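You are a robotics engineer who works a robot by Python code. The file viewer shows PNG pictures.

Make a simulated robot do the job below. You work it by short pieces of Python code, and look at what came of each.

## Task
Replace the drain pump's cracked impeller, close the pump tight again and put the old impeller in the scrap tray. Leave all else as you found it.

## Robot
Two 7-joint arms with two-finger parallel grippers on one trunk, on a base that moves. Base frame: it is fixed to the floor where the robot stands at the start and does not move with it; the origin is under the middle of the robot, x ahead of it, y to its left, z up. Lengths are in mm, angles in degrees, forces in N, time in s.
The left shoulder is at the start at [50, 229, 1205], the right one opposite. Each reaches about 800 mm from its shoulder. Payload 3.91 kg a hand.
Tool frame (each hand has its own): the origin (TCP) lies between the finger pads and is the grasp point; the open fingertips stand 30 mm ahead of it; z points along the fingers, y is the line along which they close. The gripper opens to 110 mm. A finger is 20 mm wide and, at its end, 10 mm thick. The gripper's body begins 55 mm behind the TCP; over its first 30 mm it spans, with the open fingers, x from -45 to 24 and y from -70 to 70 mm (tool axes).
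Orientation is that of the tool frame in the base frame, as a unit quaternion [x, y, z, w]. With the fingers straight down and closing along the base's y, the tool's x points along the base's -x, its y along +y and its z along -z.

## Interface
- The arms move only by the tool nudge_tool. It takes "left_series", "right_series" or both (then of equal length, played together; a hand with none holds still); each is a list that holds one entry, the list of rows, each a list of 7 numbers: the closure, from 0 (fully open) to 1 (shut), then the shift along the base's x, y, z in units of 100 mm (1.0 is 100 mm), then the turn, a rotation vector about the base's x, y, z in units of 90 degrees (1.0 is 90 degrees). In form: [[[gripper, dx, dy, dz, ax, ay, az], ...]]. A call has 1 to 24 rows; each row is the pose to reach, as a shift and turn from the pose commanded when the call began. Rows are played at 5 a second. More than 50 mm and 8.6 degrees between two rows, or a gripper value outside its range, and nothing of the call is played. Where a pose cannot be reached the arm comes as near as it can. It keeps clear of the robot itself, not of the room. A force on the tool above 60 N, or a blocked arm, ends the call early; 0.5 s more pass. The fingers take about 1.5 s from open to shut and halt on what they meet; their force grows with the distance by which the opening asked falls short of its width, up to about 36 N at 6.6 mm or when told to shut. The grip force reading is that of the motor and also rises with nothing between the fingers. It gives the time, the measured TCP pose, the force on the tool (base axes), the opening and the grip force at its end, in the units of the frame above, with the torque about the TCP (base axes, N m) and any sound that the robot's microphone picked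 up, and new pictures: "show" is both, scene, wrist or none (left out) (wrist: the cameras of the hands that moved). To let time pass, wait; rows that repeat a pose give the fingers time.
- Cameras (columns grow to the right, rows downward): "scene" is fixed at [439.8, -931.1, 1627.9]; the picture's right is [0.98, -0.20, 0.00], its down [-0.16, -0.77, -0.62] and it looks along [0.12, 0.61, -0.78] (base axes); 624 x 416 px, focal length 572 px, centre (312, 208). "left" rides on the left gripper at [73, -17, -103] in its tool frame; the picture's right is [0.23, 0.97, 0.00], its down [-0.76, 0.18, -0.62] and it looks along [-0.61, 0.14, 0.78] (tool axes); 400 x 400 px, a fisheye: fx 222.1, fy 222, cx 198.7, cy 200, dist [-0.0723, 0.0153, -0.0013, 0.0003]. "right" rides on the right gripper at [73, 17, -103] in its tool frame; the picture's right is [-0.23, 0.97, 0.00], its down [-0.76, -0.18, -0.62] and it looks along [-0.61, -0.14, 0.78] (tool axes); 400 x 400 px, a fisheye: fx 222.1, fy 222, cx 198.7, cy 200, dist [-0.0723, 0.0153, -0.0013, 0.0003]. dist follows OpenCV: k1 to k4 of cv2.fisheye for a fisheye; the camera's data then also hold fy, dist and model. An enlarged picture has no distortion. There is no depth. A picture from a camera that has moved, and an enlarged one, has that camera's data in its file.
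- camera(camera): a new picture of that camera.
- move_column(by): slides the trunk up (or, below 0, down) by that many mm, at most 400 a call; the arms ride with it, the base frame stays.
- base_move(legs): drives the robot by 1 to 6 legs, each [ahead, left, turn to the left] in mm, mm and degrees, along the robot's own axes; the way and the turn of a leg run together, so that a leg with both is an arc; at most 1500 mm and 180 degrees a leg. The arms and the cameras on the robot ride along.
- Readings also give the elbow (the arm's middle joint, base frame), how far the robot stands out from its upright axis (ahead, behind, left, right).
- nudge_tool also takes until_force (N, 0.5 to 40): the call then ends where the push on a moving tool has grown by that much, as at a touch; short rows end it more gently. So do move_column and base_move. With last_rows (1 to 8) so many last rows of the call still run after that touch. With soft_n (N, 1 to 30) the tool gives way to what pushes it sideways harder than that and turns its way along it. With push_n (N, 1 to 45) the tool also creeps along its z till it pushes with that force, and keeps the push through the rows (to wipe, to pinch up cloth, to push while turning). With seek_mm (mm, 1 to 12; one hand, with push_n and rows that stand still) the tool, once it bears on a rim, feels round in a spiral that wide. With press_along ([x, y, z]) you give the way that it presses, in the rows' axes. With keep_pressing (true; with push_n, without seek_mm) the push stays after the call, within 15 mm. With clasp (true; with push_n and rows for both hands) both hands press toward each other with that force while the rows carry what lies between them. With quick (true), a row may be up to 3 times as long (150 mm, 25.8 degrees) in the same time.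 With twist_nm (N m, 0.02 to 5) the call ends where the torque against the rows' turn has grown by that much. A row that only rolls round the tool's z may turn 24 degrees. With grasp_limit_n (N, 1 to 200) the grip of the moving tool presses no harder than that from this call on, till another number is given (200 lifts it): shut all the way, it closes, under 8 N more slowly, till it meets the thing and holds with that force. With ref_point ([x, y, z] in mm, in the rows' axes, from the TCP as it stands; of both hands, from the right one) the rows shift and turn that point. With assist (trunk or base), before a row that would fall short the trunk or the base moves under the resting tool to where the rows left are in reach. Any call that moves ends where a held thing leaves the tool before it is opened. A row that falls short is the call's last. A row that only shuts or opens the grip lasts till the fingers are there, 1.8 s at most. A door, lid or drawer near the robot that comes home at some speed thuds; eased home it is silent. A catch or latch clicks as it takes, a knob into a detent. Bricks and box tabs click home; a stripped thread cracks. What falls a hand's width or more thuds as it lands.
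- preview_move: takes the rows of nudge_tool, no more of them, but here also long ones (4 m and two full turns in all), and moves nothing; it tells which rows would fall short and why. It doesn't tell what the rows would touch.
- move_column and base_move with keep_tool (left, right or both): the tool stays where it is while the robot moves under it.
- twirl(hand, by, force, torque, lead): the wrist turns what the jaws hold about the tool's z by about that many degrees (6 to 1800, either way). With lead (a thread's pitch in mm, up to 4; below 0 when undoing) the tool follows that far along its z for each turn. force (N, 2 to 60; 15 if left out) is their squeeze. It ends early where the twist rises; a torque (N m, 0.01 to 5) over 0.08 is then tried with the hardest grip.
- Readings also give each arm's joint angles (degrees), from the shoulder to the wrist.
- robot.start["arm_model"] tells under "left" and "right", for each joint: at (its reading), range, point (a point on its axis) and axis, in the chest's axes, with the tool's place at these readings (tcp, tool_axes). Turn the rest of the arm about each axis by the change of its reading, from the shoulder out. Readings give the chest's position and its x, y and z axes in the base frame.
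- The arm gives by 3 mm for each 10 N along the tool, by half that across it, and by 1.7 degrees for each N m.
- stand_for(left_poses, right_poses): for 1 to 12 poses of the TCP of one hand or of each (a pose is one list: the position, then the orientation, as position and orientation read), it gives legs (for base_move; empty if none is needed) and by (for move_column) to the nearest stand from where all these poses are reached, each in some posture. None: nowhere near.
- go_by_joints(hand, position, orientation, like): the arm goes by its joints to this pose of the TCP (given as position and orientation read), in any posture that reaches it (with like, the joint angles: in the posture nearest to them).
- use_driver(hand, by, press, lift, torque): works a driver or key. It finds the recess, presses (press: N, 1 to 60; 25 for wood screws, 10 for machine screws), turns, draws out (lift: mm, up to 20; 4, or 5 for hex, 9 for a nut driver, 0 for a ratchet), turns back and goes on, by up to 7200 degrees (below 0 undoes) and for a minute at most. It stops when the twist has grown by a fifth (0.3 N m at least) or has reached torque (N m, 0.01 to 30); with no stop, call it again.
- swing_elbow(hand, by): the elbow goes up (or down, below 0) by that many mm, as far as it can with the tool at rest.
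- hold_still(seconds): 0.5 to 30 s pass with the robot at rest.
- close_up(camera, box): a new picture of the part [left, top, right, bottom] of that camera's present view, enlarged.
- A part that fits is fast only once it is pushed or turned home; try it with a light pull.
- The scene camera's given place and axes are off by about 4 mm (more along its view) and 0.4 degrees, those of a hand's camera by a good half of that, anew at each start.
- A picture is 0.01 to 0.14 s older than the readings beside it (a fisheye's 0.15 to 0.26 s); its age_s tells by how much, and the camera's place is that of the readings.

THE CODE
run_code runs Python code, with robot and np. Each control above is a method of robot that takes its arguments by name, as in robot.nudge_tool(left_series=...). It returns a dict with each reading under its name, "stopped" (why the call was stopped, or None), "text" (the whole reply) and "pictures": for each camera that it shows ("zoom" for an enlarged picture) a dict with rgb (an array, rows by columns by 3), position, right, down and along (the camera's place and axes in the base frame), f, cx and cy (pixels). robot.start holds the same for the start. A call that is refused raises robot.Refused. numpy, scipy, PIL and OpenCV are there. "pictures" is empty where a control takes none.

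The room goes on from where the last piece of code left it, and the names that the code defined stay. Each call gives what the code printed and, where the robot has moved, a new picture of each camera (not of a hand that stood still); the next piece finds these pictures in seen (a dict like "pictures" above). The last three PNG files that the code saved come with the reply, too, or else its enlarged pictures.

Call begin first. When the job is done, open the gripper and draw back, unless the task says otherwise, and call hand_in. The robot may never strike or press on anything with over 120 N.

Request:
begin()

```text
The code runs in /workdir/runs/start0.
time: 0.0
left_position: [349.8, -43.2, 1147.0]
left_orientation: [0.0, 1.0, 0.0, 0.001]
left_wrist_force: [-0.3, -0.7, 0.6]
left_ft_torque: [-0.02, 0.0, -0.01]
left_opening: 110.1
left_grasp_force: 0.1
left_joint angles: [105.8, 8.5, -82.0, 99.4, -72.7, 97.3, -86.9]
left_elbow: [347.5, 258.2, 1295.8]
right_position: [307.0, -369.3, 1153.6]
right_orientation: [0.0, 1.0, -0.001, 0.0]
right_wrist_force: [0.6, -0.4, 0.1]
right_ft_torque: [-0.01, 0.01, -0.01]
right_opening: 109.9
right_grasp_force: 0.1
right_joint angles: [-8.3, 97.4, 33.5, 123.4, -69.4, 106.4, -140.8]
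right_elbow: [75.0, -532.1, 1252.9]
trunk travel left (down, up): [-425.0, 78.0]
robot x, y, heading: [-1.3, 4.0, -0.0]
stands out: [412.0, 295.0, 305.0, 601.0]
chest position: [-0.1, -0.1, 1204.5]
chest axes: [[1.0, 0.0, 0.0], [0.0, 1.0, 0.0], [0.0, 0.0, 1.0]]
at 0 s; pictures: scene, right, left
```

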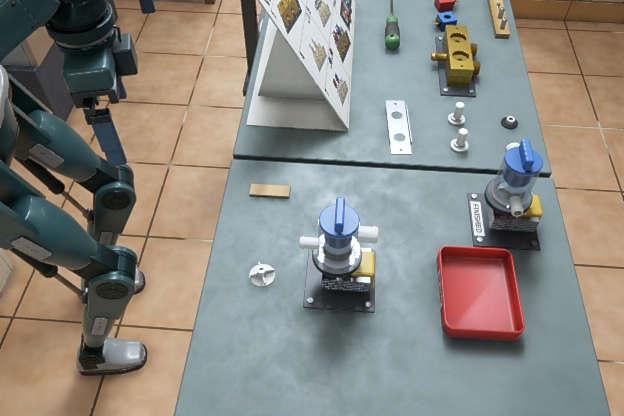

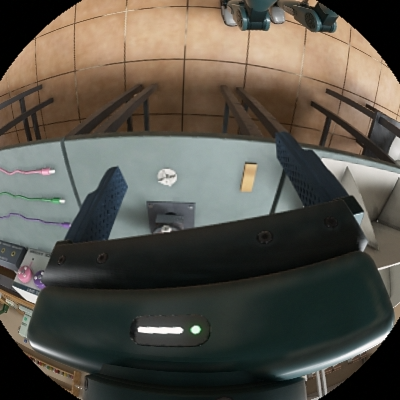

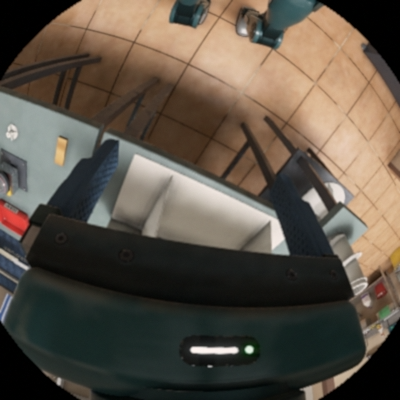

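```python
from PIL import Image
import cv2
print(robot.start.keys())
print(robot.start['arm_model'])
def sv(p,name):
    Image.fromarray(np.asarray(p['rgb']).astype(np.uint8)).save(name)
r=robot.close_up(camera='scene',box=[235,180,400,320]); print(r['text']); sv(r['pictures']['zoom'],'a.png')
print({k:v for k,v in r['pictures']['zoom'].items() if k!='rgb'}, r['pictures']['zoom']['rgb'].shape)
r=robot.close_up(camera='scene',box=[430,120,580,270]); sv(r['pictures']['zoom'],'b.png')
r=robot.close_up(camera='scene',box=[230,0,400,140]); sv(r['pictures']['zoom'],'c.png')
```

```text
dict_keys(['stopped', 'text', 'time', 'left_position', 'left_orientation', 'left_wrist_force', 'left_ft_torque', 'left_opening', 'left_grasp_force', 'left_joint angles', 'left_elbow', 'right_position', 'right_orientation', 'right_wrist_force', 'right_ft_torque', 'right_opening', 'right_grasp_force', 'right_joint angles', 'right_elbow', 'trunk travel left (down, up)', 'robot x, y, heading', 'stands out', 'chest position', 'chest axes', 'pictures', 'arm_model'])
{'left': {'at': [105.81, 8.47, -82.02, 99.39, -72.74, 97.3, -86.86], 'range': [[-66.0, 170.0], [-23.0, 147.0], [-147.0, 147.0], [2.0, 144.0], [-164.0, 164.0], [-115.0, 115.0], [-172.0, 172.0]], 'point': [[50.0, 164.6, 0.0], [50.0, 229.0, 0.0], [138.5, 242.7, 25.1], [347.1, 255.1, 87.0], [361.0, 159.7, 105.1], [349.9, -42.4, 131.0], [349.9, -42.4, 76.0]], 'axis': [[0.0, -1.0, 0.0], [-0.2725, 0.0, 0.9622], [-0.9517, -0.1473, -0.2695], [0.2896, -0.1374, -0.9472], [0.0542, 0.9904, -0.1271], [0.9985, -0.0547, -0.0002], [0.0002, 0.0001, 1.0]], 'slides': [False, False, False, False, False, False, False], 'tcp': [349.9, -42.4, -59.0], 'tool_axes': [[-1.0, -0.0002, 0.0002], [-0.0002, 1.0, -0.0001], [-0.0002, -0.0001, -1.0]]}, 'right': {'at': [-8.31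, 97.41, 33.53, 123.43, -69.4, 106.44, -140.85], 'range': [[-66.0, 170.0], [-23.0, 147.0], [-147.0, 147.0], [2.0, 144.0], [-164.0, 164.0], [-115.0, 115.0], [-172.0, 172.0]], 'point': [[50.0, -164.6, 0.0], [50.0, -229.0, 0.0], [51.7, -321.2, 11.9], [73.9, -535.0, 48.0], [155.6, -492.6, 81.8], [307.4, -369.0, 139.2], [307.3, -369.1, 84.2]], 'axis': [[0.0, -1.0, 0.0], [-0.9895, 0.0, 0.1445], [0.0186, -0.9917, 0.1275], [-0.4271, 0.1074, 0.8978], [0.7442, 0.6058, 0.2815], [-0.6311, 0.7757, -0.0011], [-0.0005, -0.0019, -1.0]], 'slides': [False, False, False, False, False, False, False], 'tcp': [307.3, -369.4, -50.8], 'tool_axes': [[-1.0, 0.0004, 0.0005], [0.0004, 1.0, -0.0019], [-0.0005, -0.0019, -1.0]]}}
2.97 times; it has an f, cx and cy of its own
{'position': array([ 439.8, -931.1, 1627.9]), 'right': array([ 0.9802, -0.1978,  0.    ]), 'down': array([-0.1552, -0.7692, -0.6199]), 'along': array([ 0.1226,  0.6076, -0.7847]), 'f': 1698.1, 'cx': 295.7, 'cy': 83.2, 'age_s': 0.095} (416, 624, 3)
at 0 s; pictures: a.png, b.png, c.png
```

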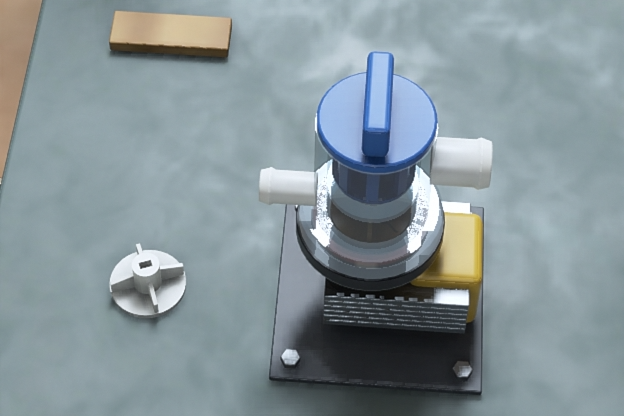

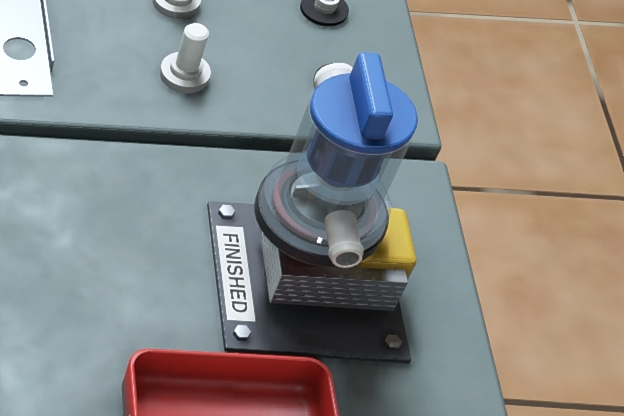

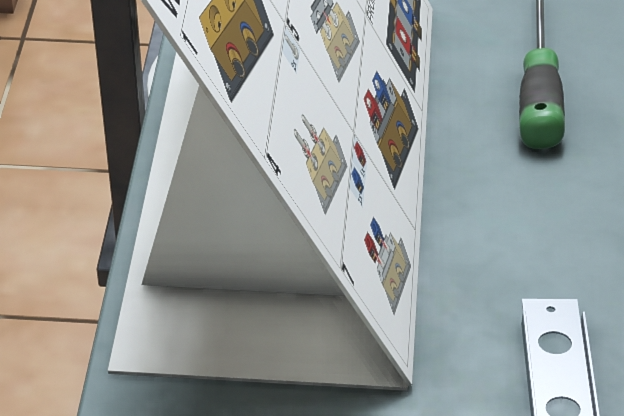

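```python
r=robot.close_up(camera='scene',box=[292,190,388,300]); sv(r['pictures']['zoom'],'a.png')
r=robot.close_up(camera='scene',box=[475,135,555,235]); sv(r['pictures']['zoom'],'b.png')
r=robot.close_up(camera='scene',box=[210,235,314,305]); sv(r['pictures']['zoom'],'c.png')
```

```text
at 0 s; pictures: a.png, b.png, c.png
```

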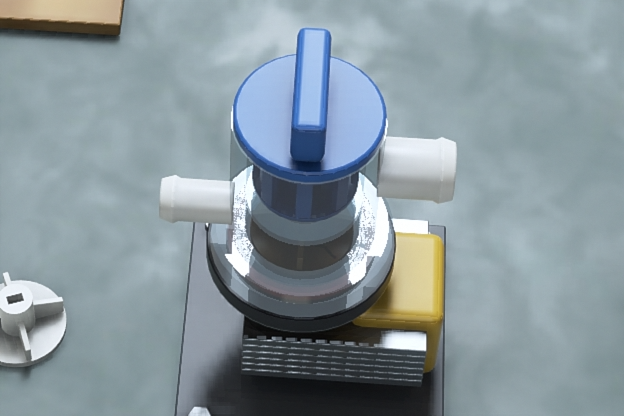

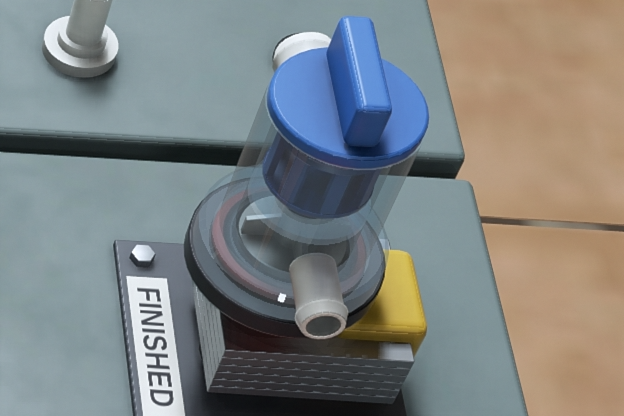

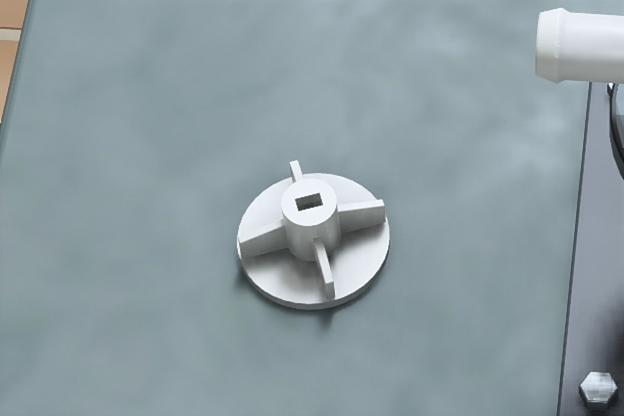

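```python
from scipy.spatial.transform import Rotation as Rot
np.set_printoptions(precision=2,suppress=True)
def ray(p,u,v):
    if p.get('dist') is not None:
        K=np.array([[p['f'],0,p['cx']],[0,p.get('fy',p['f']),p['cy']],[0,0,1.]])
        xy=cv2.fisheye.undistortPoints(np.array([[[u,v]]],float),K,np.array(p['dist'],float))[0,0]
    else:
        xy=[(u-p['cx'])/p['f'],(v-p['cy'])/p['f']]
    d=np.array(p['right'])*xy[0]+np.array(p['down'])*xy[1]+np.array(p['along'])
    return np.array(p['position'],float),d/np.linalg.norm(d)
def onz(p,u,v,z):
    o,d=ray(p,u,v); return o+d*(z-o[2])/d[2]
def tri(*rays):
    A=np.zeros((3,3));b=np.zeros(3)
    for o,d in rays:
        M=np.eye(3)-np.outer(d,d);A+=M;b+=M@o
    x=np.linalg.solve(A,b)
    return x,[round(float(np.linalg.norm(np.cross(x-o,d))),2) for o,d in rays]
def proj(p,X):
    X=np.array(X,float)-p['position']; c=np.array([X@p['right'],X@p['down'],X@p['along']])
    if p.get('dist') is not None:
        r=np.hypot(c[0],c[1]);th=np.arctan2(r,c[2]);k=p['dist']
        td=th*(1+k[0]*th**2+k[1]*th**4+k[2]*th**6+k[3]*th**8)
        return np.array([p['cx']+p['f']*td*c[0]/r,p['cy']+p.get('fy',p['f'])*td*c[1]/r])
    return np.array([p['cx']+p['f']*c[0]/c[2],p['cy']+p['f']*c[1]/c[2]])
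S=robot.start['pictures']
print({k:v for k,v in S['right'].items() if k!='rgb'})
print(tri(ray(S['scene'],262,274),ray(S['right'],167.5,177.5)))
print(tri(ray(S['scene'],270,190),ray(S['right'],248.5,177)))
r=robot.close_up(camera='right',box=[120,150,220,250]); sv(r['pictures']['zoom'],'a.png');Z0=r['pictures']['zoom']
print({k:v for k,v in Z0.items() if k!='rgb'},Z0['rgb'].shape)
```

```text
{'position': array([ 234.1, -350.4, 1256.2]), 'right': array([ 0.23,  0.97, -0.  ]), 'down': array([ 0.76, -0.18,  0.62]), 'along': array([ 0.61, -0.14, -0.78]), 'f': 222.1, 'cx': 198.7, 'cy': 200.0, 'fy': 222.0, 'dist': array([-0.07,  0.02, -0.  ,  0.  ]), 'model': 'fisheye', 'age_s': 0.184}
(array([ 454.86, -465.44,  882.16]), [1.74, 1.74])
(array([ 491.74, -303.86,  881.8 ]), [3.07, 3.07])
{'position': array([ 234.1, -350.4, 1256.2]), 'right': array([ 0.23,  0.97, -0.  ]), 'down': array([ 0.76, -0.18,  0.62]), 'along': array([ 0.61, -0.14, -0.78]), 'f': 823.7, 'cx': 316.5, 'cy': 199.8, 'age_s': 0.184} (400, 400, 3)
at 0 s; pictures: a.png
```

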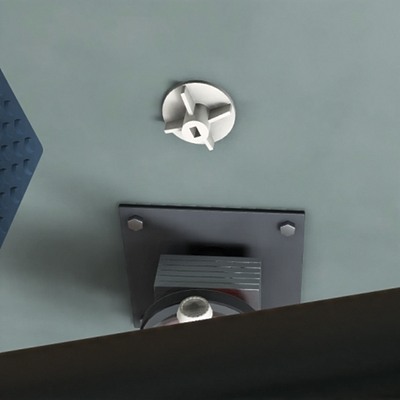

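```python
sc=S['scene']
for n,uv in dict(c1=(305,256),c2=(376,257),c3=(375,312),c4=(304,309),tr1=(437,247),tr2=(511,248),tr3=(525,338),tr4=(443,338),edge1=(234,158),edge2=(174,415)).items():
    print(n,onz(sc,*uv,880))
for z in range(900,1080,20): print(z,onz(sc,339,218,z),onz(sc,337,257,z))
for uv in [(119,205),(304,210)]: print(onz(Z0,*uv,880))
print(onz(Z0,195,310,960))
```

```text
c1 [ 527.   -443.61  880.  ]
c2 [ 635.34 -467.37  880.  ]
c3 [ 608.47 -559.6   880.  ]
c4 [ 507.92 -534.32  880.  ]
tr1 [ 734.98 -468.21  880.  ]
tr2 [ 848.98 -493.17  880.  ]
tr3 [ 805.48 -641.13  880.  ]
tr4 [ 691.85 -618.2   880.  ]
edge1 [ 442.25 -212.45  880.  ]
edge2 [ 313.6 -651.9  880. ]
900 [ 591.86 -396.03  900.  ] [ 572.   -468.05  900.  ]
920 [ 587.68 -410.73  920.  ] [ 568.37 -480.77  920.  ]
940 [ 583.51 -425.43  940.  ] [ 564.74 -493.49  940.  ]
960 [ 579.33 -440.14  960.  ] [ 561.11 -506.22  960.  ]
980 [ 575.15 -454.84  980.  ] [ 557.47 -518.94  980.  ]
1000 [ 570.97 -469.54 1000.  ] [ 553.84 -531.66 1000.  ]
1020 [ 566.79 -484.24 1020.  ] [ 550.21 -544.39 1020.  ]
1040 [ 562.61 -498.94 1040.  ] [ 546.58 -557.11 1040.  ]
1060 [ 558.44 -513.64 1060.  ] [ 542.94 -569.83 1060.  ]
[ 503.02 -532.14  880.  ]
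[ 531.23 -427.33  880.  ]
[ 519.85 -481.2   960.  ]
at 0 s; pictures: none, as the robot has not moved
```

```python
R0=Rot.from_quat([0,1,0,0])
last=dict(robot.start)
grip={'left':0.,'right':0.}
def upd(r):
    global last
    last={**last,**r}; return r
def pose(h): return np.array(last[h+'_position'],float),Rot.from_quat(last[h+'_orientation'])
def Rd(yaw,tilt=0,roll=0):
    # yaw about z; tilt>0: fingers point forward (along the yawed x)
    return Rot.from_euler('z',yaw,degrees=True)*Rot.from_euler('y',-tilt,degrees=True)*Rot.from_euler('x',roll,degrees=True)*R0
def rep(r,h='right'):
    p,R=pose(h); M=R.as_matrix()
    print(f"t={r.get('time')} stop={r.get('stopped')} pos={p} yaw={np.degrees(np.arctan2(-M[0,1],M[1,1])):.1f} z={M[:,2].round(3).tolist()} F={r.get(h+'_wrist_force')} T={r.get(h+'_ft_torque')} open={r.get(h+'_opening')} g={r.get(h+'_grasp_force')}")
    known=set(robot.start.keys())
    for k in r:
        if k not in known: print('   ',k,':',r[k])
def rows_to(h,P,R=None,g=None,step=40,astep=8,n=None):
    p,R_=pose(h)
    d=np.array(P,float)-p if P is not None else np.zeros(3)
    rv=(R*R_.inv()).as_rotvec(degrees=True) if R is not None else np.zeros(3)
    if n is None: n=int(max(1,np.ceil(np.linalg.norm(d)/step),np.ceil(np.linalg.norm(rv)/astep)))
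    g=grip[h] if g is None else g
    return [[g,*(d*i/n/100),*(rv*i/n/90)] for i in range(1,n+1)]
def play(h,rows,q=False,**kw):
    rows=[[float(x) for x in r] for r in rows]
    r=upd(robot.nudge_tool(**{h+'_series':[rows]},**kw)); grip[h]=rows[-1][0]
    if not q: rep(r,h)
    return r
def mv(h,P=None,R=None,g=None,step=40,astep=8,hold=0,**kw):
    rows=rows_to(h,P,R,g,step,astep)
    while len(rows)+hold>24:
        r=play(h,rows[:20],q=True,**kw)
        if r['stopped']: rep(r,h); return r
        rows=rows_to(h,P,R,g,step,astep)
    return play(h,rows+[rows[-1]]*hold,**kw)
def cu(cam,box,name=None):
    p=robot.close_up(camera=cam,box=[int(round(b)) for b in box])['pictures']['zoom']
    if name: sv(p,name)
    return p
def cam(c): return robot.camera(camera=c)['pictures'][c]
def cuat(c,X,half,name=None):
    p=cam(c); u,v=proj(p,X); H,W=p['rgb'].shape[:2]
    hx=half*W/H
    u=min(max(u,hx),W-hx); v=min(max(v,half),H-half)
    return cu(c,[u-hx,v-half,u+hx,v+half],name)
r=mv('right',[500,-480,1150],Rd(-13))
print(r['text'])
Z1=cuat('right',[563,-495,1000],70,'a.png')
```

```text
t=1.7 stop=None pos=[ 500.1 -480.4 1150.2] yaw=-12.9 z=[0.0, 0.002, -1.0] F=[0.3, -0.5, -0.4] T=[0.0, 0.02, -0.01] open=109.9 g=0.1
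    right joints allow a turn about the tool's z of : [350.0, 0.0]
time: 1.7
left_position: [349.8, -43.2, 1147.1]
left_orientation: [0.0, 1.0, 0.0, 0.001]
left_wrist_force: [0.5, -0.2, -0.3]
left_ft_torque: [-0.01, 0.01, 0.01]
left_opening: 110.1
left_grasp_force: 0.1
left_joint angles: [105.8, 8.5, -82.0, 99.4, -72.7, 97.3, -86.8]
left_elbow: [347.5, 258.2, 1295.8]
right_position: [500.1, -480.4, 1150.2]
right_orientation: [0.112, 0.994, 0.001, 0.0]
right_wrist_force: [0.3, -0.5, -0.4]
right_ft_torque: [0.0, 0.02, -0.01]
right_opening: 109.9
right_grasp_force: 0.1
right_joint angles: [-43.2, 128.2, 34.9, 66.3, -59.4, 88.0, -166.7]
right_elbow: [199.5, -463.4, 1340.6]
right joints allow a turn about the tool's z of: [350.0, 0.0]
trunk travel left (down, up): [-425.0, 78.0]
robot x, y, heading: [-1.3, 4.0, -0.0]
stands out: [547.0, 295.0, 305.0, 551.0]
chest position: [-0.1, -0.1, 1204.5]
chest axes: [[1.0, 0.0, 0.0001], [0.0, 1.0, 0.0], [-0.0001, 0.0, 1.0]]
at 2 s; pictures: scene, right, a.png
```

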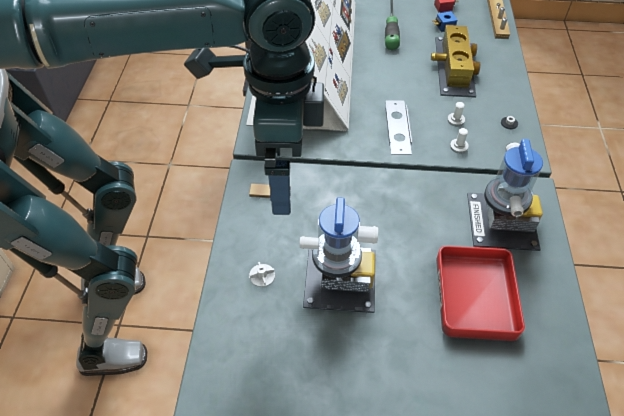

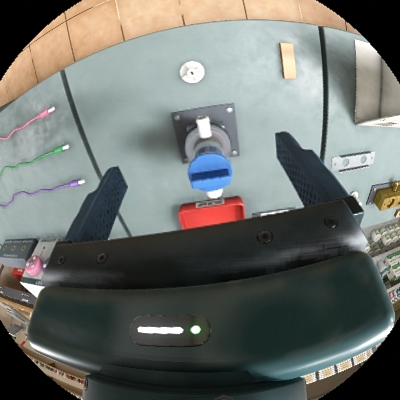

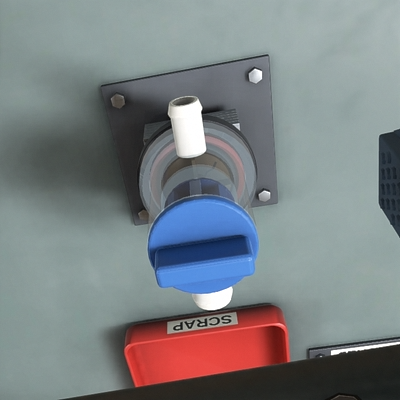

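```python
Z2=cu('right',[175,108,243,176],'a.png')
Z3=cu('right',[165,40,225,100],'b.png')
Z4=cu('right',[258,30,320,92],'c.png')
for n in 'abc': Image.open(n+'.png').resize((800,800),Image.LANCZOS).save(n+'.png')
```

```text
at 2 s; pictures: a.png, b.png, c.png
```

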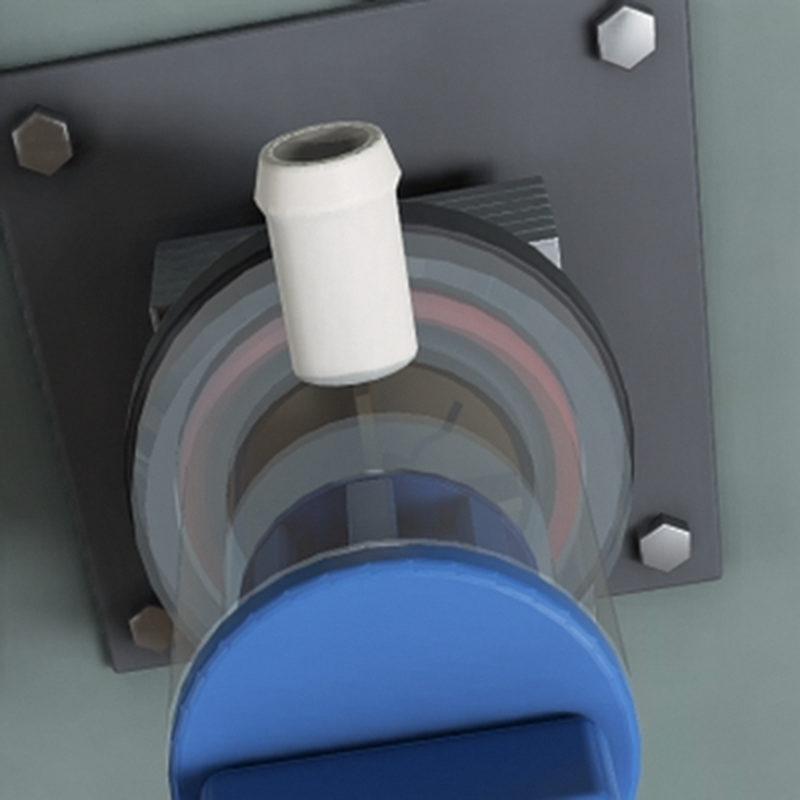

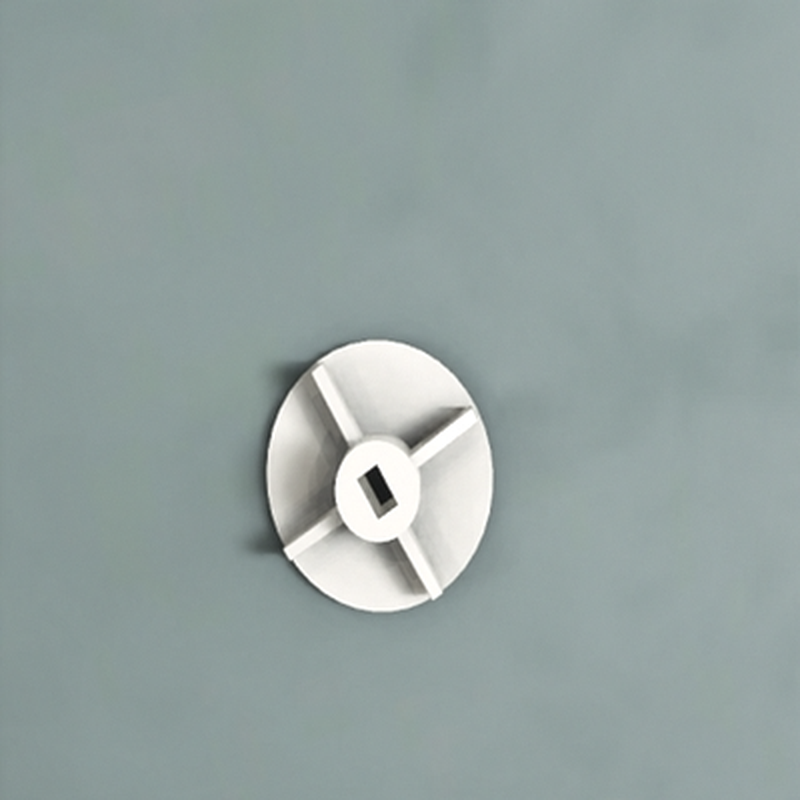

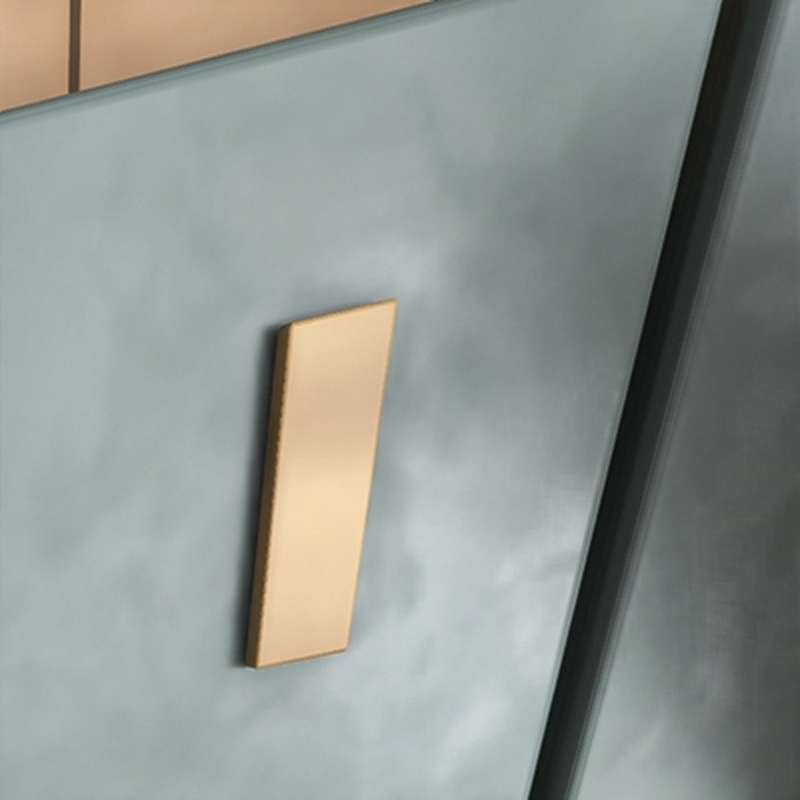

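```python
r=mv('right',[430,-460,1150],Rd(-13,30))
r=mv('right',[440,-462,1040],Rd(-13,55))
Z5=cuat('right',[563,-495,970],75,'a.png')
Z6=cuat('right',[563,-495,955],40,'b.png')
for n in 'ab': Image.open(n+'.png').resize((800,800),Image.LANCZOS).save(n+'.png')
```

```text
t=3.1 stop=None pos=[ 430.4 -457.6 1150.3] yaw=-13.4 z=[0.488, -0.119, -0.865] F=[-0.5, 0.7, 0.4] T=[-0.02, 0.01, 0.01] open=109.9 g=0.1
    right joints allow a turn about the tool's z of : [310.0, -20.0]
t=4.4 stop=None pos=[ 438.3 -465.6 1038.5] yaw=-12.8 z=[0.799, -0.18, -0.573] F=[-0.2, 0.1, 0.3] T=[-0.03, 0.01, -0.01] open=109.9 g=0.0
    right joints allow a turn about the tool's z of : [360.0, -40.0]
at 4 s; pictures: scene, right, a.png, b.png
```

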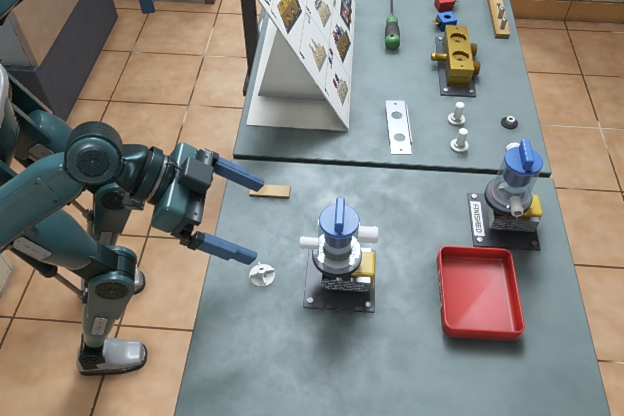

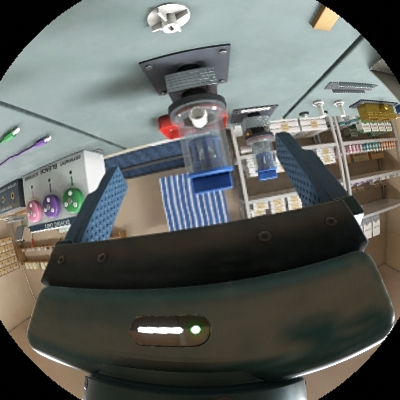

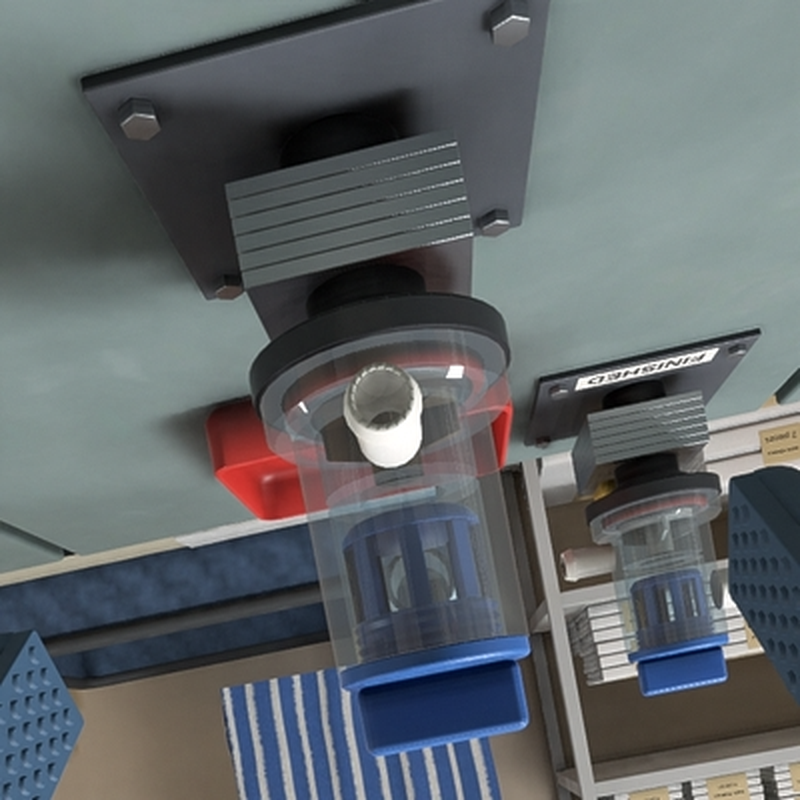

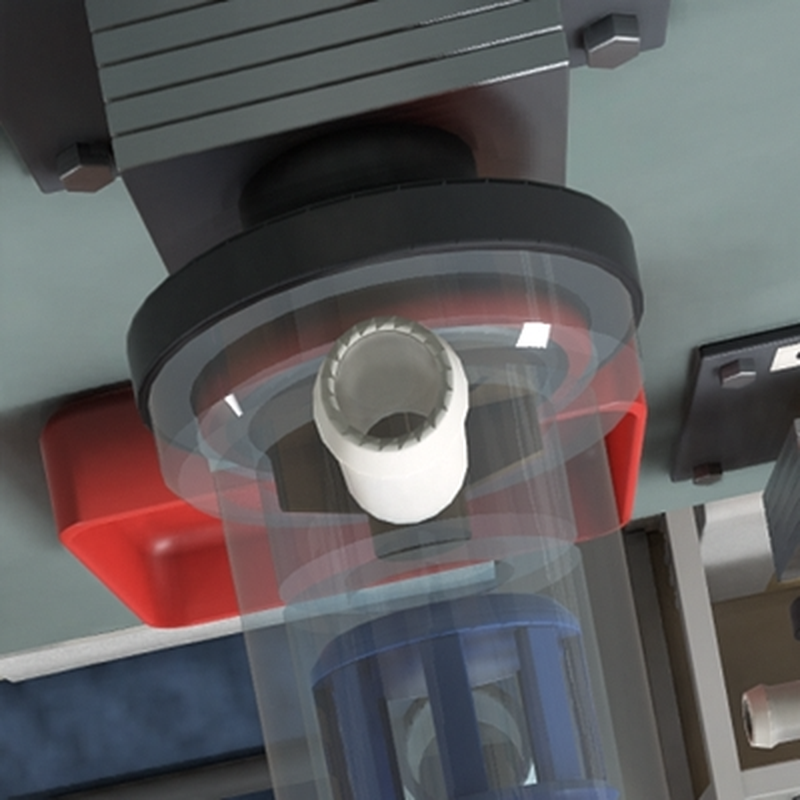

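```python
def r2(p,u,v): return ray(p,(u+.5)/2-.5,(v+.5)/2-.5)
for a,b in [((42,143),(140,124)),((627,38),(510,30)),((665,547),(496,227)),((152,630),(229,292))]:
    print(tri(r2(Z2,*a),r2(Z5,*b)))
print('nozzle',tri(r2(Z2,324,143),r2(Z6,383,383)))
def upright(p,X,halfmm,N=800,name=None,up=(0,0,1)):
    o=np.array(p['position'],float);X=np.array(X,float);a=X-o;D=np.linalg.norm(a);a/=D
    rt=np.cross(a,up);rt/=np.linalg.norm(rt);dn=np.cross(a,rt);f=N/2*D/halfmm
    uu,vv=np.meshgrid(np.arange(N)-N/2,np.arange(N)-N/2)
    d=uu[...,None]/f*rt+vv[...,None]/f*dn+a
    z=d@p['along'];mx=p['cx']+p['f']*(d@p['right'])/z;my=p['cy']+p['f']*(d@p['down'])/z
    im=cv2.remap(np.asarray(p['rgb']).astype(np.uint8),mx.astype(np.float32),my.astype(np.float32),cv2.INTER_CUBIC)
    q=dict(rgb=im,position=o,right=rt,down=dn,along=a,f=f,cx=N/2,cy=N/2)
    if name: sv(q,name)
    return q
def look(c,X,halfmm,name=None,up=(0,0,1),N=800):
    p=cam(c);D=np.linalg.norm(np.array(X)-p['position'])
    u,v=proj(p,X);H,W=p['rgb'].shape[:2]
    half=max(p['f']*halfmm/D*1.1,H/12+.5);hx=half*W/H
    u=min(max(u,hx),W-hx); v=min(max(v,half),H-half)
    z=cu(c,[u-hx,v-half,u+hx,v+half])
    return upright(z,X,halfmm,N,name,up)
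U1=look('right',[563,-490,990],70,'a.png')
U2=look('right',[563,-490,955],42,'b.png')
U3=look('scene',[563,-490,985],80,'c.png')
```

```text
(array([ 518.65, -527.51,  884.16]), [0.45, 0.45])
(array([ 544.18, -440.91,  883.86]), [1.07, 1.07])
(array([ 626.04, -464.31,  883.93]), [0.61, 0.61])
(array([ 600.84, -551.4 ,  884.51]), [0.07, 0.07])
nozzle (array([ 514.65, -479.39,  965.12]), [1.18, 1.18])
at 4 s; pictures: a.png, b.png, c.png
```

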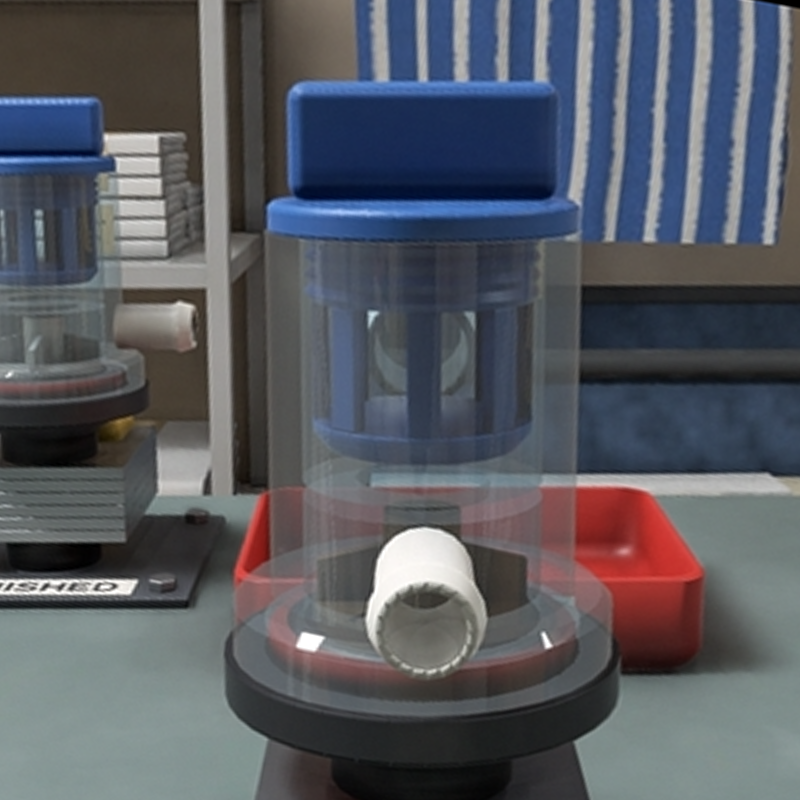

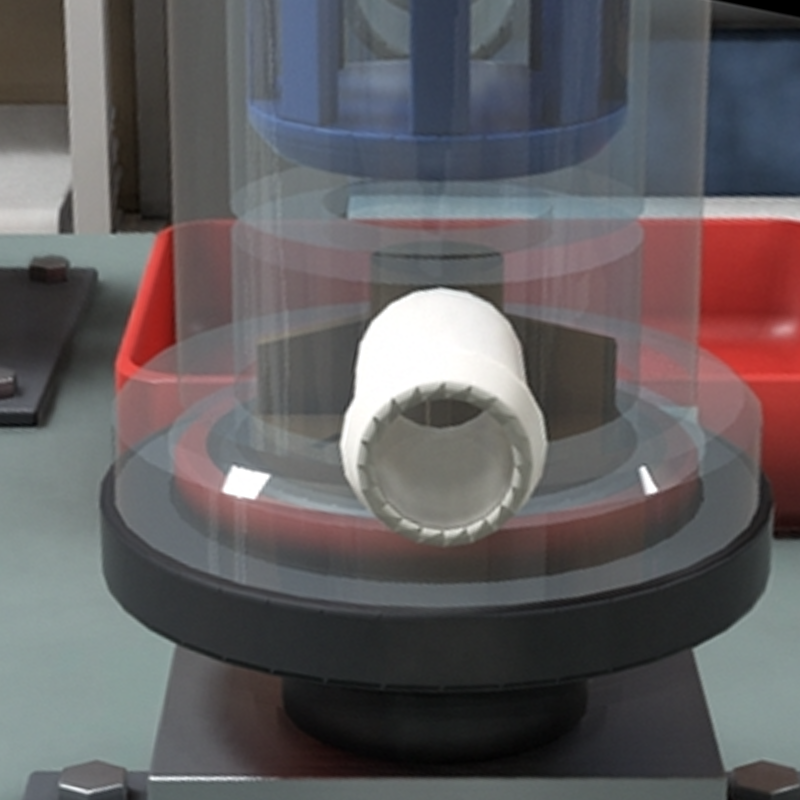

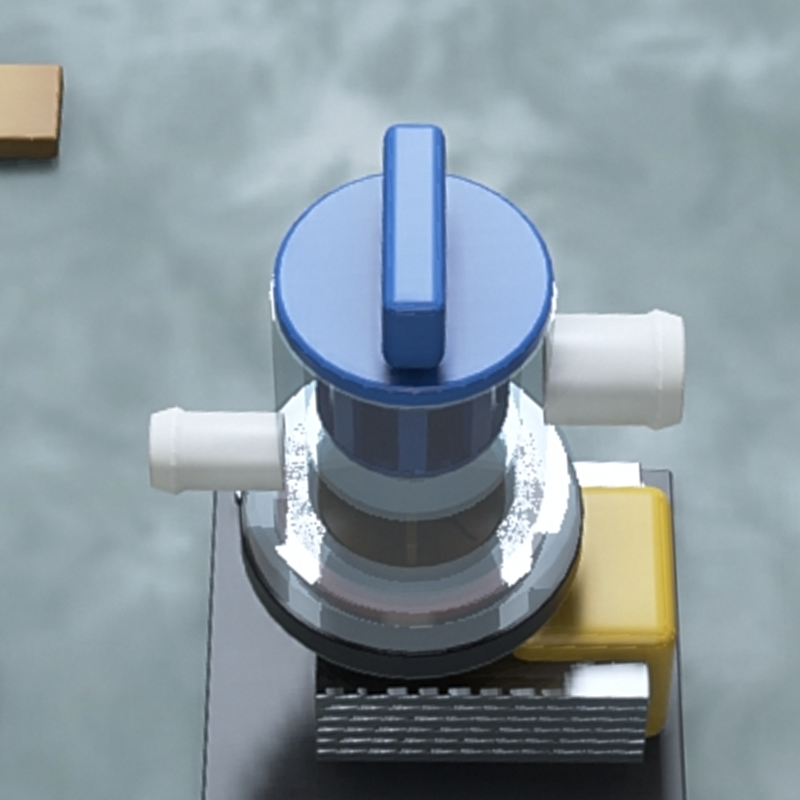

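```python
from scipy.optimize import least_squares
def half(p):  # camera data for the picture enlarged twice
    q=dict(p);q['f']=p['f']*2;q['cx']=p['cx']*2+.5;q['cy']=p['cy']*2+.5
    q['rgb']=cv2.resize(np.asarray(p['rgb']).astype(np.uint8),None,fx=2,fy=2,interpolation=cv2.INTER_CUBIC);return q
def circ(c,r,n=180):
    t=np.linspace(0,2*np.pi,n,endpoint=False);return np.c_[c[0]+r*np.cos(t),c[1]+r*np.sin(t),np.full(n,c[2])]
def projs(p,Xs):
    D=np.array(Xs,float)-p['position'];z=D@p['along']
    return np.c_[p['cx']+p['f']*(D@p['right'])/z,p['cy']+p['f']*(D@p['down'])/z]
def fitc(obs,x0,fix={}):
    free=[i for i in range(4) if i not in fix]
    def full(y):
        x=np.array(x0,float);x[free]=y
        for k,v in fix.items(): x[k]=v
        return x
    def f(y):
        x=full(y);out=[]
        for p,pts in obs:
            C=projs(p,circ(x[:3],x[3],720)); s=np.linalg.norm(x[:3]-p['position'])/p['f']
            for q in pts:
                i=np.argmin(np.linalg.norm(C-q,axis=1));t=C[(i+1)%720]-C[i-1];t/=np.linalg.norm(t)
                e=np.array(q)-C[i]; out.append((t[0]*e[1]-t[1]*e[0])*s)
        return out
    s=least_squares(f,np.array(x0,float)[free],diff_step=1e-5);return full(s.x),np.round(s.fun,2)
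def over(p,circles=(),pts=(),lines=(),name='a.png'):
    im=np.asarray(p['rgb']).astype(np.uint8).copy()
    for c in circles:
        for u,v in projs(p,circ(c[:3],c[3],72)): cv2.circle(im,(int(round(u)),int(round(v))),1,(0,255,0),-1)
    for X in pts:
        u,v=projs(p,[X])[0];cv2.drawMarker(im,(int(round(u)),int(round(v))),(255,0,255),0,12,1)
    for a,b in lines:
        q=projs(p,[a,b]).round().astype(int);cv2.line(im,tuple(map(int,q[0])),tuple(map(int,q[1])),(255,255,0),1)
    Image.fromarray(im).save(name)
H2=half(Z2);H1=half(Z1)
print('flange top',fitc([(H2,[(131,480),(632,455),(390,228),(560,290),(200,315)]),(U2,[(101,505),(774,505),(437,611),(250,589),(620,589)])],[563,-493,945,34]))
print('cap top',fitc([(H2,[(400,562),(640,745),(177,770),(270,602),(550,603)]),(U1,[(268,207),(580,207),(424,214)])],[563,-493,1025,26]))
over(U1,[(563,-493,z,r) for z,r in[(945,34),(1025,26)]],name='a.png')
over(H1,[(563,-493,z,r) for z,r in[(945,34),(1025,26)]],name='b.png')
```

```text
flange top (array([ 567.29, -494.07,  944.23,   36.1 ]), array([-0.81,  0.08,  0.41,  0.88, -1.11, -0.97,  1.42,  0.22, -0.26,
        0.06]))
cap top (array([ 567.35, -493.98, 1023.72,   27.46]), array([ 0.16,  0.01, -1.22,  0.04, -0.07, -0.25,  1.13, -0.03]))
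at 4 s; pictures: a.png, b.png
```

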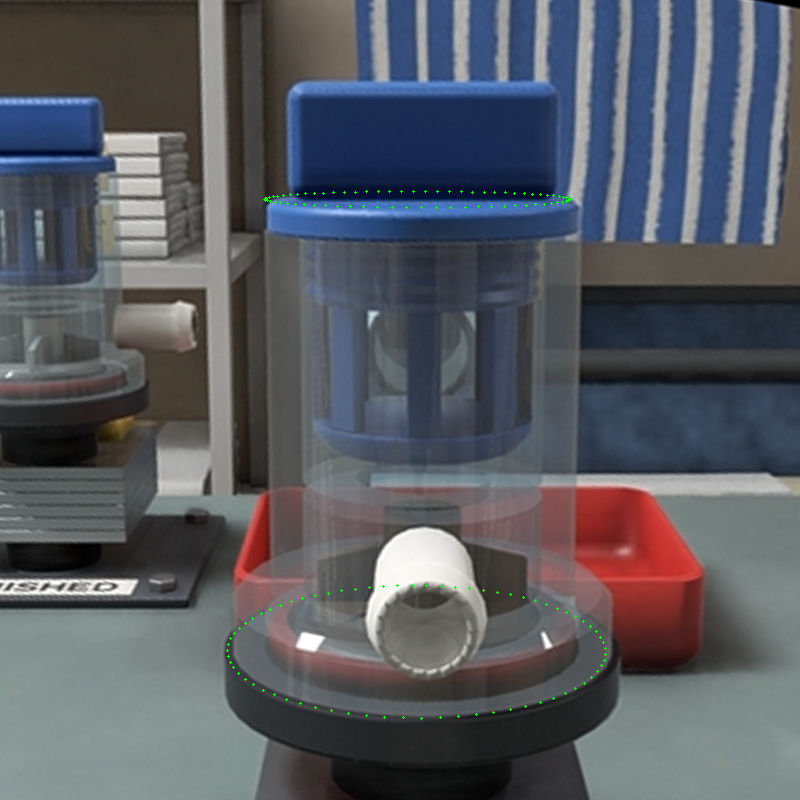

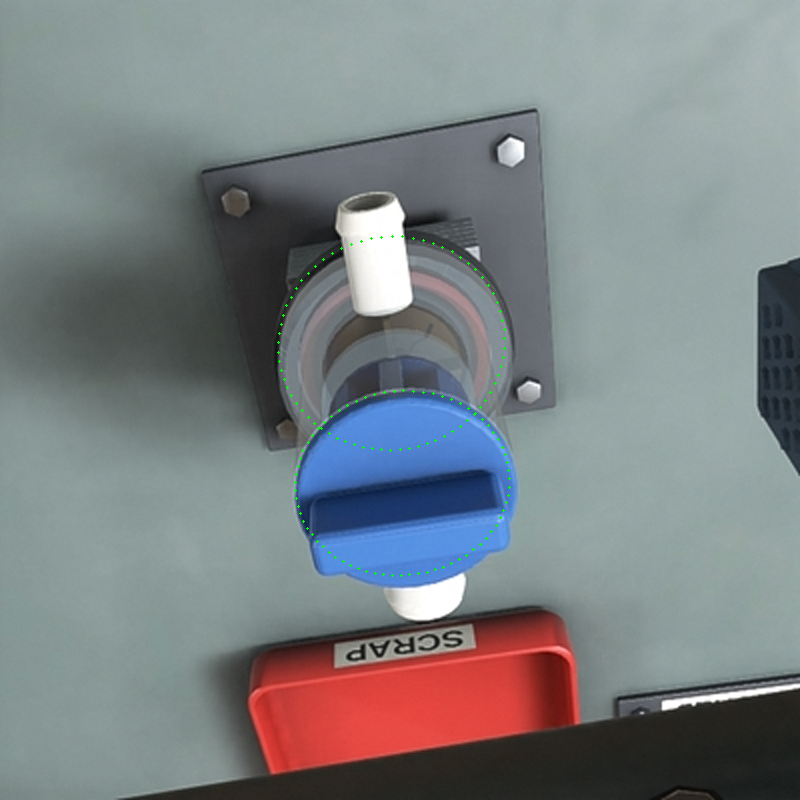

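```python
r=mv('right',[400,-450,1150],Rd(-13,30))
r=mv('right',[330,-380,1160],Rd(0,0))
for P in ([210,130,1150],[230,200,1150],[200,380,1100]):
    print(P,robot.preview_move(left_series=[[[float(x) for x in rr] for rr in rows_to('left',P)]])['text'])
print(onz(sc,147,355,30),onz(sc,138,270,450))
```

```text
t=5.7 stop=None pos=[ 399.9 -448.7 1153.5] yaw=-13.0 z=[0.483, -0.113, -0.868] F=[-0.3, -0.5, 0.4] T=[0.01, 0.01, -0.03] open=109.9 g=0.2
    right joints allow a turn about the tool's z of : [310.0, -20.0]
t=7.2 stop=None pos=[ 331.6 -380.6 1157.2] yaw=-0.2 z=[-0.002, 0.002, -1.0] F=[0.4, -0.2, -0.4] T=[0.0, 0.01, 0.02] open=109.9 g=0.0
    right joints allow a turn about the tool's z of : [340.0, -20.0]
[210, 130, 1150] left hand would fall short: row 6 (row 6: the arm would meet the robot's body; short by 34.0 mm and 0.0 degrees; the last pose is in reach with the trunk moved by -100.0 mm; with assist the robot looks for a place from which the rows are in reach)
[230, 200, 1150] every row is in reach
[200, 380, 1100] left hand would fall short: row 8, 9, 10, 11, 12 (row 8: joint 4 at its end (1 is at the shoulder); short by 7.0 mm and 0.0 degrees; another posture of the arm reaches the last pose; with assist the robot looks for a place from which the rows are in reach)
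[ 100.78 -140.98   30.  ] [ 173.42 -123.15  450.  ]
at 7 s; pictures: scene, right
```

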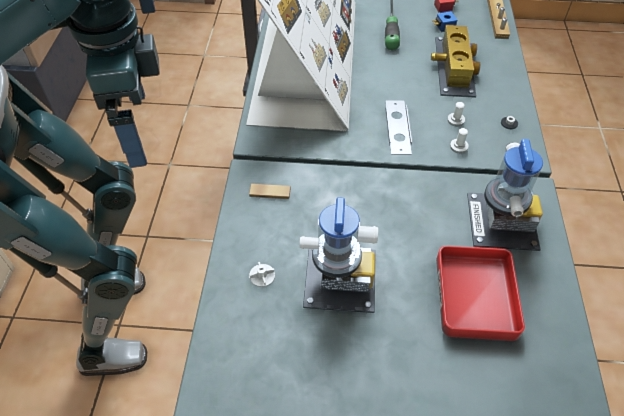

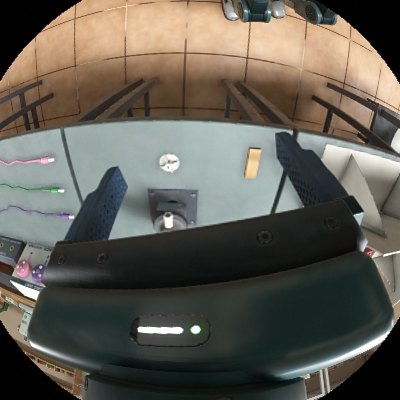

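```python
La=cam('left');Ra=cam('right')
r=mv('left',[230,200,1150]); print(r['left_elbow'],r['stands out'])
Lb=cam('left')
Image.fromarray(np.hstack([half(La)['rgb'],half(Ra)['rgb']])).save('a.png')
```

```text
t=9.1 stop=None pos=[ 231.4  199.5 1149.5] yaw=-0.0 z=[0.002, 0.0, -1.0] F=[-0.2, -0.6, -0.1] T=[0.01, 0.02, -0.02] open=110.1 g=0.0
    left joints allow a turn about the tool's z of : [90.0, -280.0]
[209.6, 486.8, 1256.7] [380.0, 295.0, 552.0, 598.0]
at 9 s; pictures: scene, left, a.png
```

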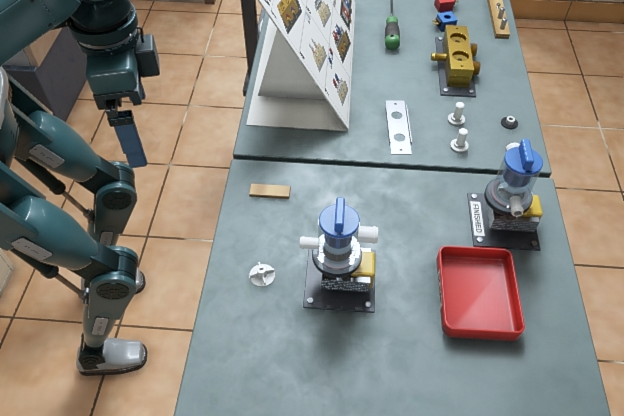

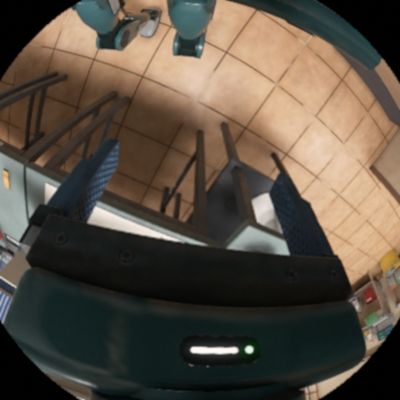

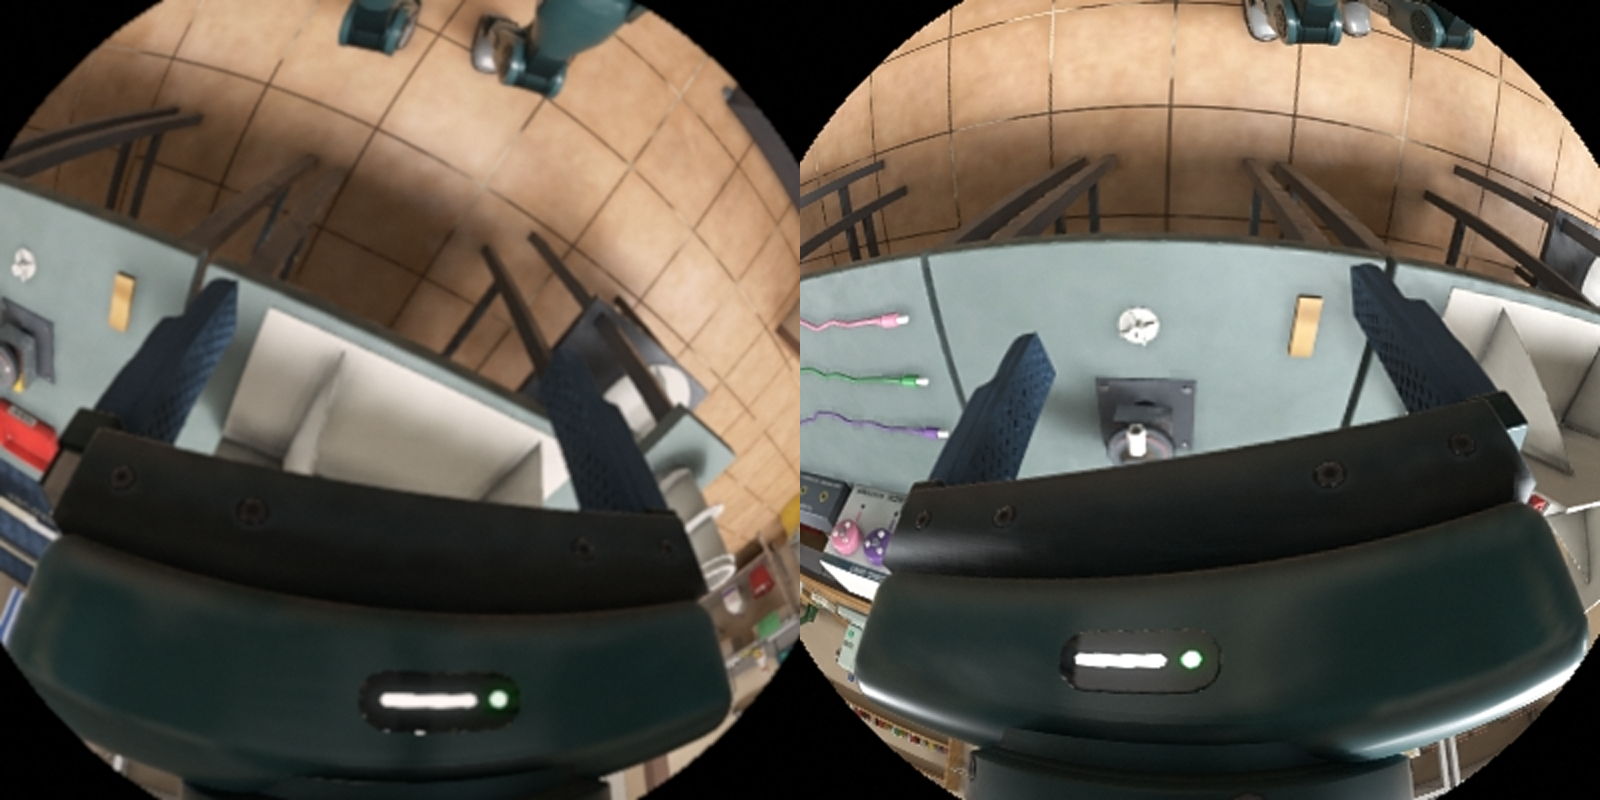

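```python
r=upd(robot.base_move(legs=[[0,0,-16.4],[200,-115,0]]));print(r['text'])
```

```text
time: 12.1
left_position: [439.2, -39.1, 1149.3]
left_orientation: [0.141, 0.99, 0.0, 0.0]
left_wrist_force: [0.2, 0.4, 0.4]
left_ft_torque: [0.0, -0.02, -0.01]
left_opening: 110.1
left_grasp_force: 0.1
left_joint angles: [106.9, 60.1, -68.4, 143.5, -55.1, 103.4, -90.8]
left_elbow: [497.0, 246.2, 1257.6]
right_position: [372.9, -624.7, 1157.9]
right_orientation: [0.143, 0.99, 0.002, 0.0]
right_wrist_force: [-0.2, 0.2, -0.2]
right_ft_torque: [-0.01, -0.01, -0.05]
right_opening: 109.9
right_grasp_force: 0.1
right_joint angles: [-11.2, 102.4, 33.0, 117.1, -68.7, 102.9, -145.5]
right_elbow: [91.9, -697.0, 1272.5]
trunk travel left (down, up): [-422.0, 81.0]
robot x, y, heading: [163.7, -167.1, -16.1]
stands out: [380.0, 295.0, 552.0, 598.0]
chest position: [161.5, -167.4, 1202.0]
chest axes: [[0.96, -0.2801, -0.0004], [0.2801, 0.96, 0.0004], [0.0003, -0.0005, 1.0]]
at 12 s; pictures: scene, right, left
```

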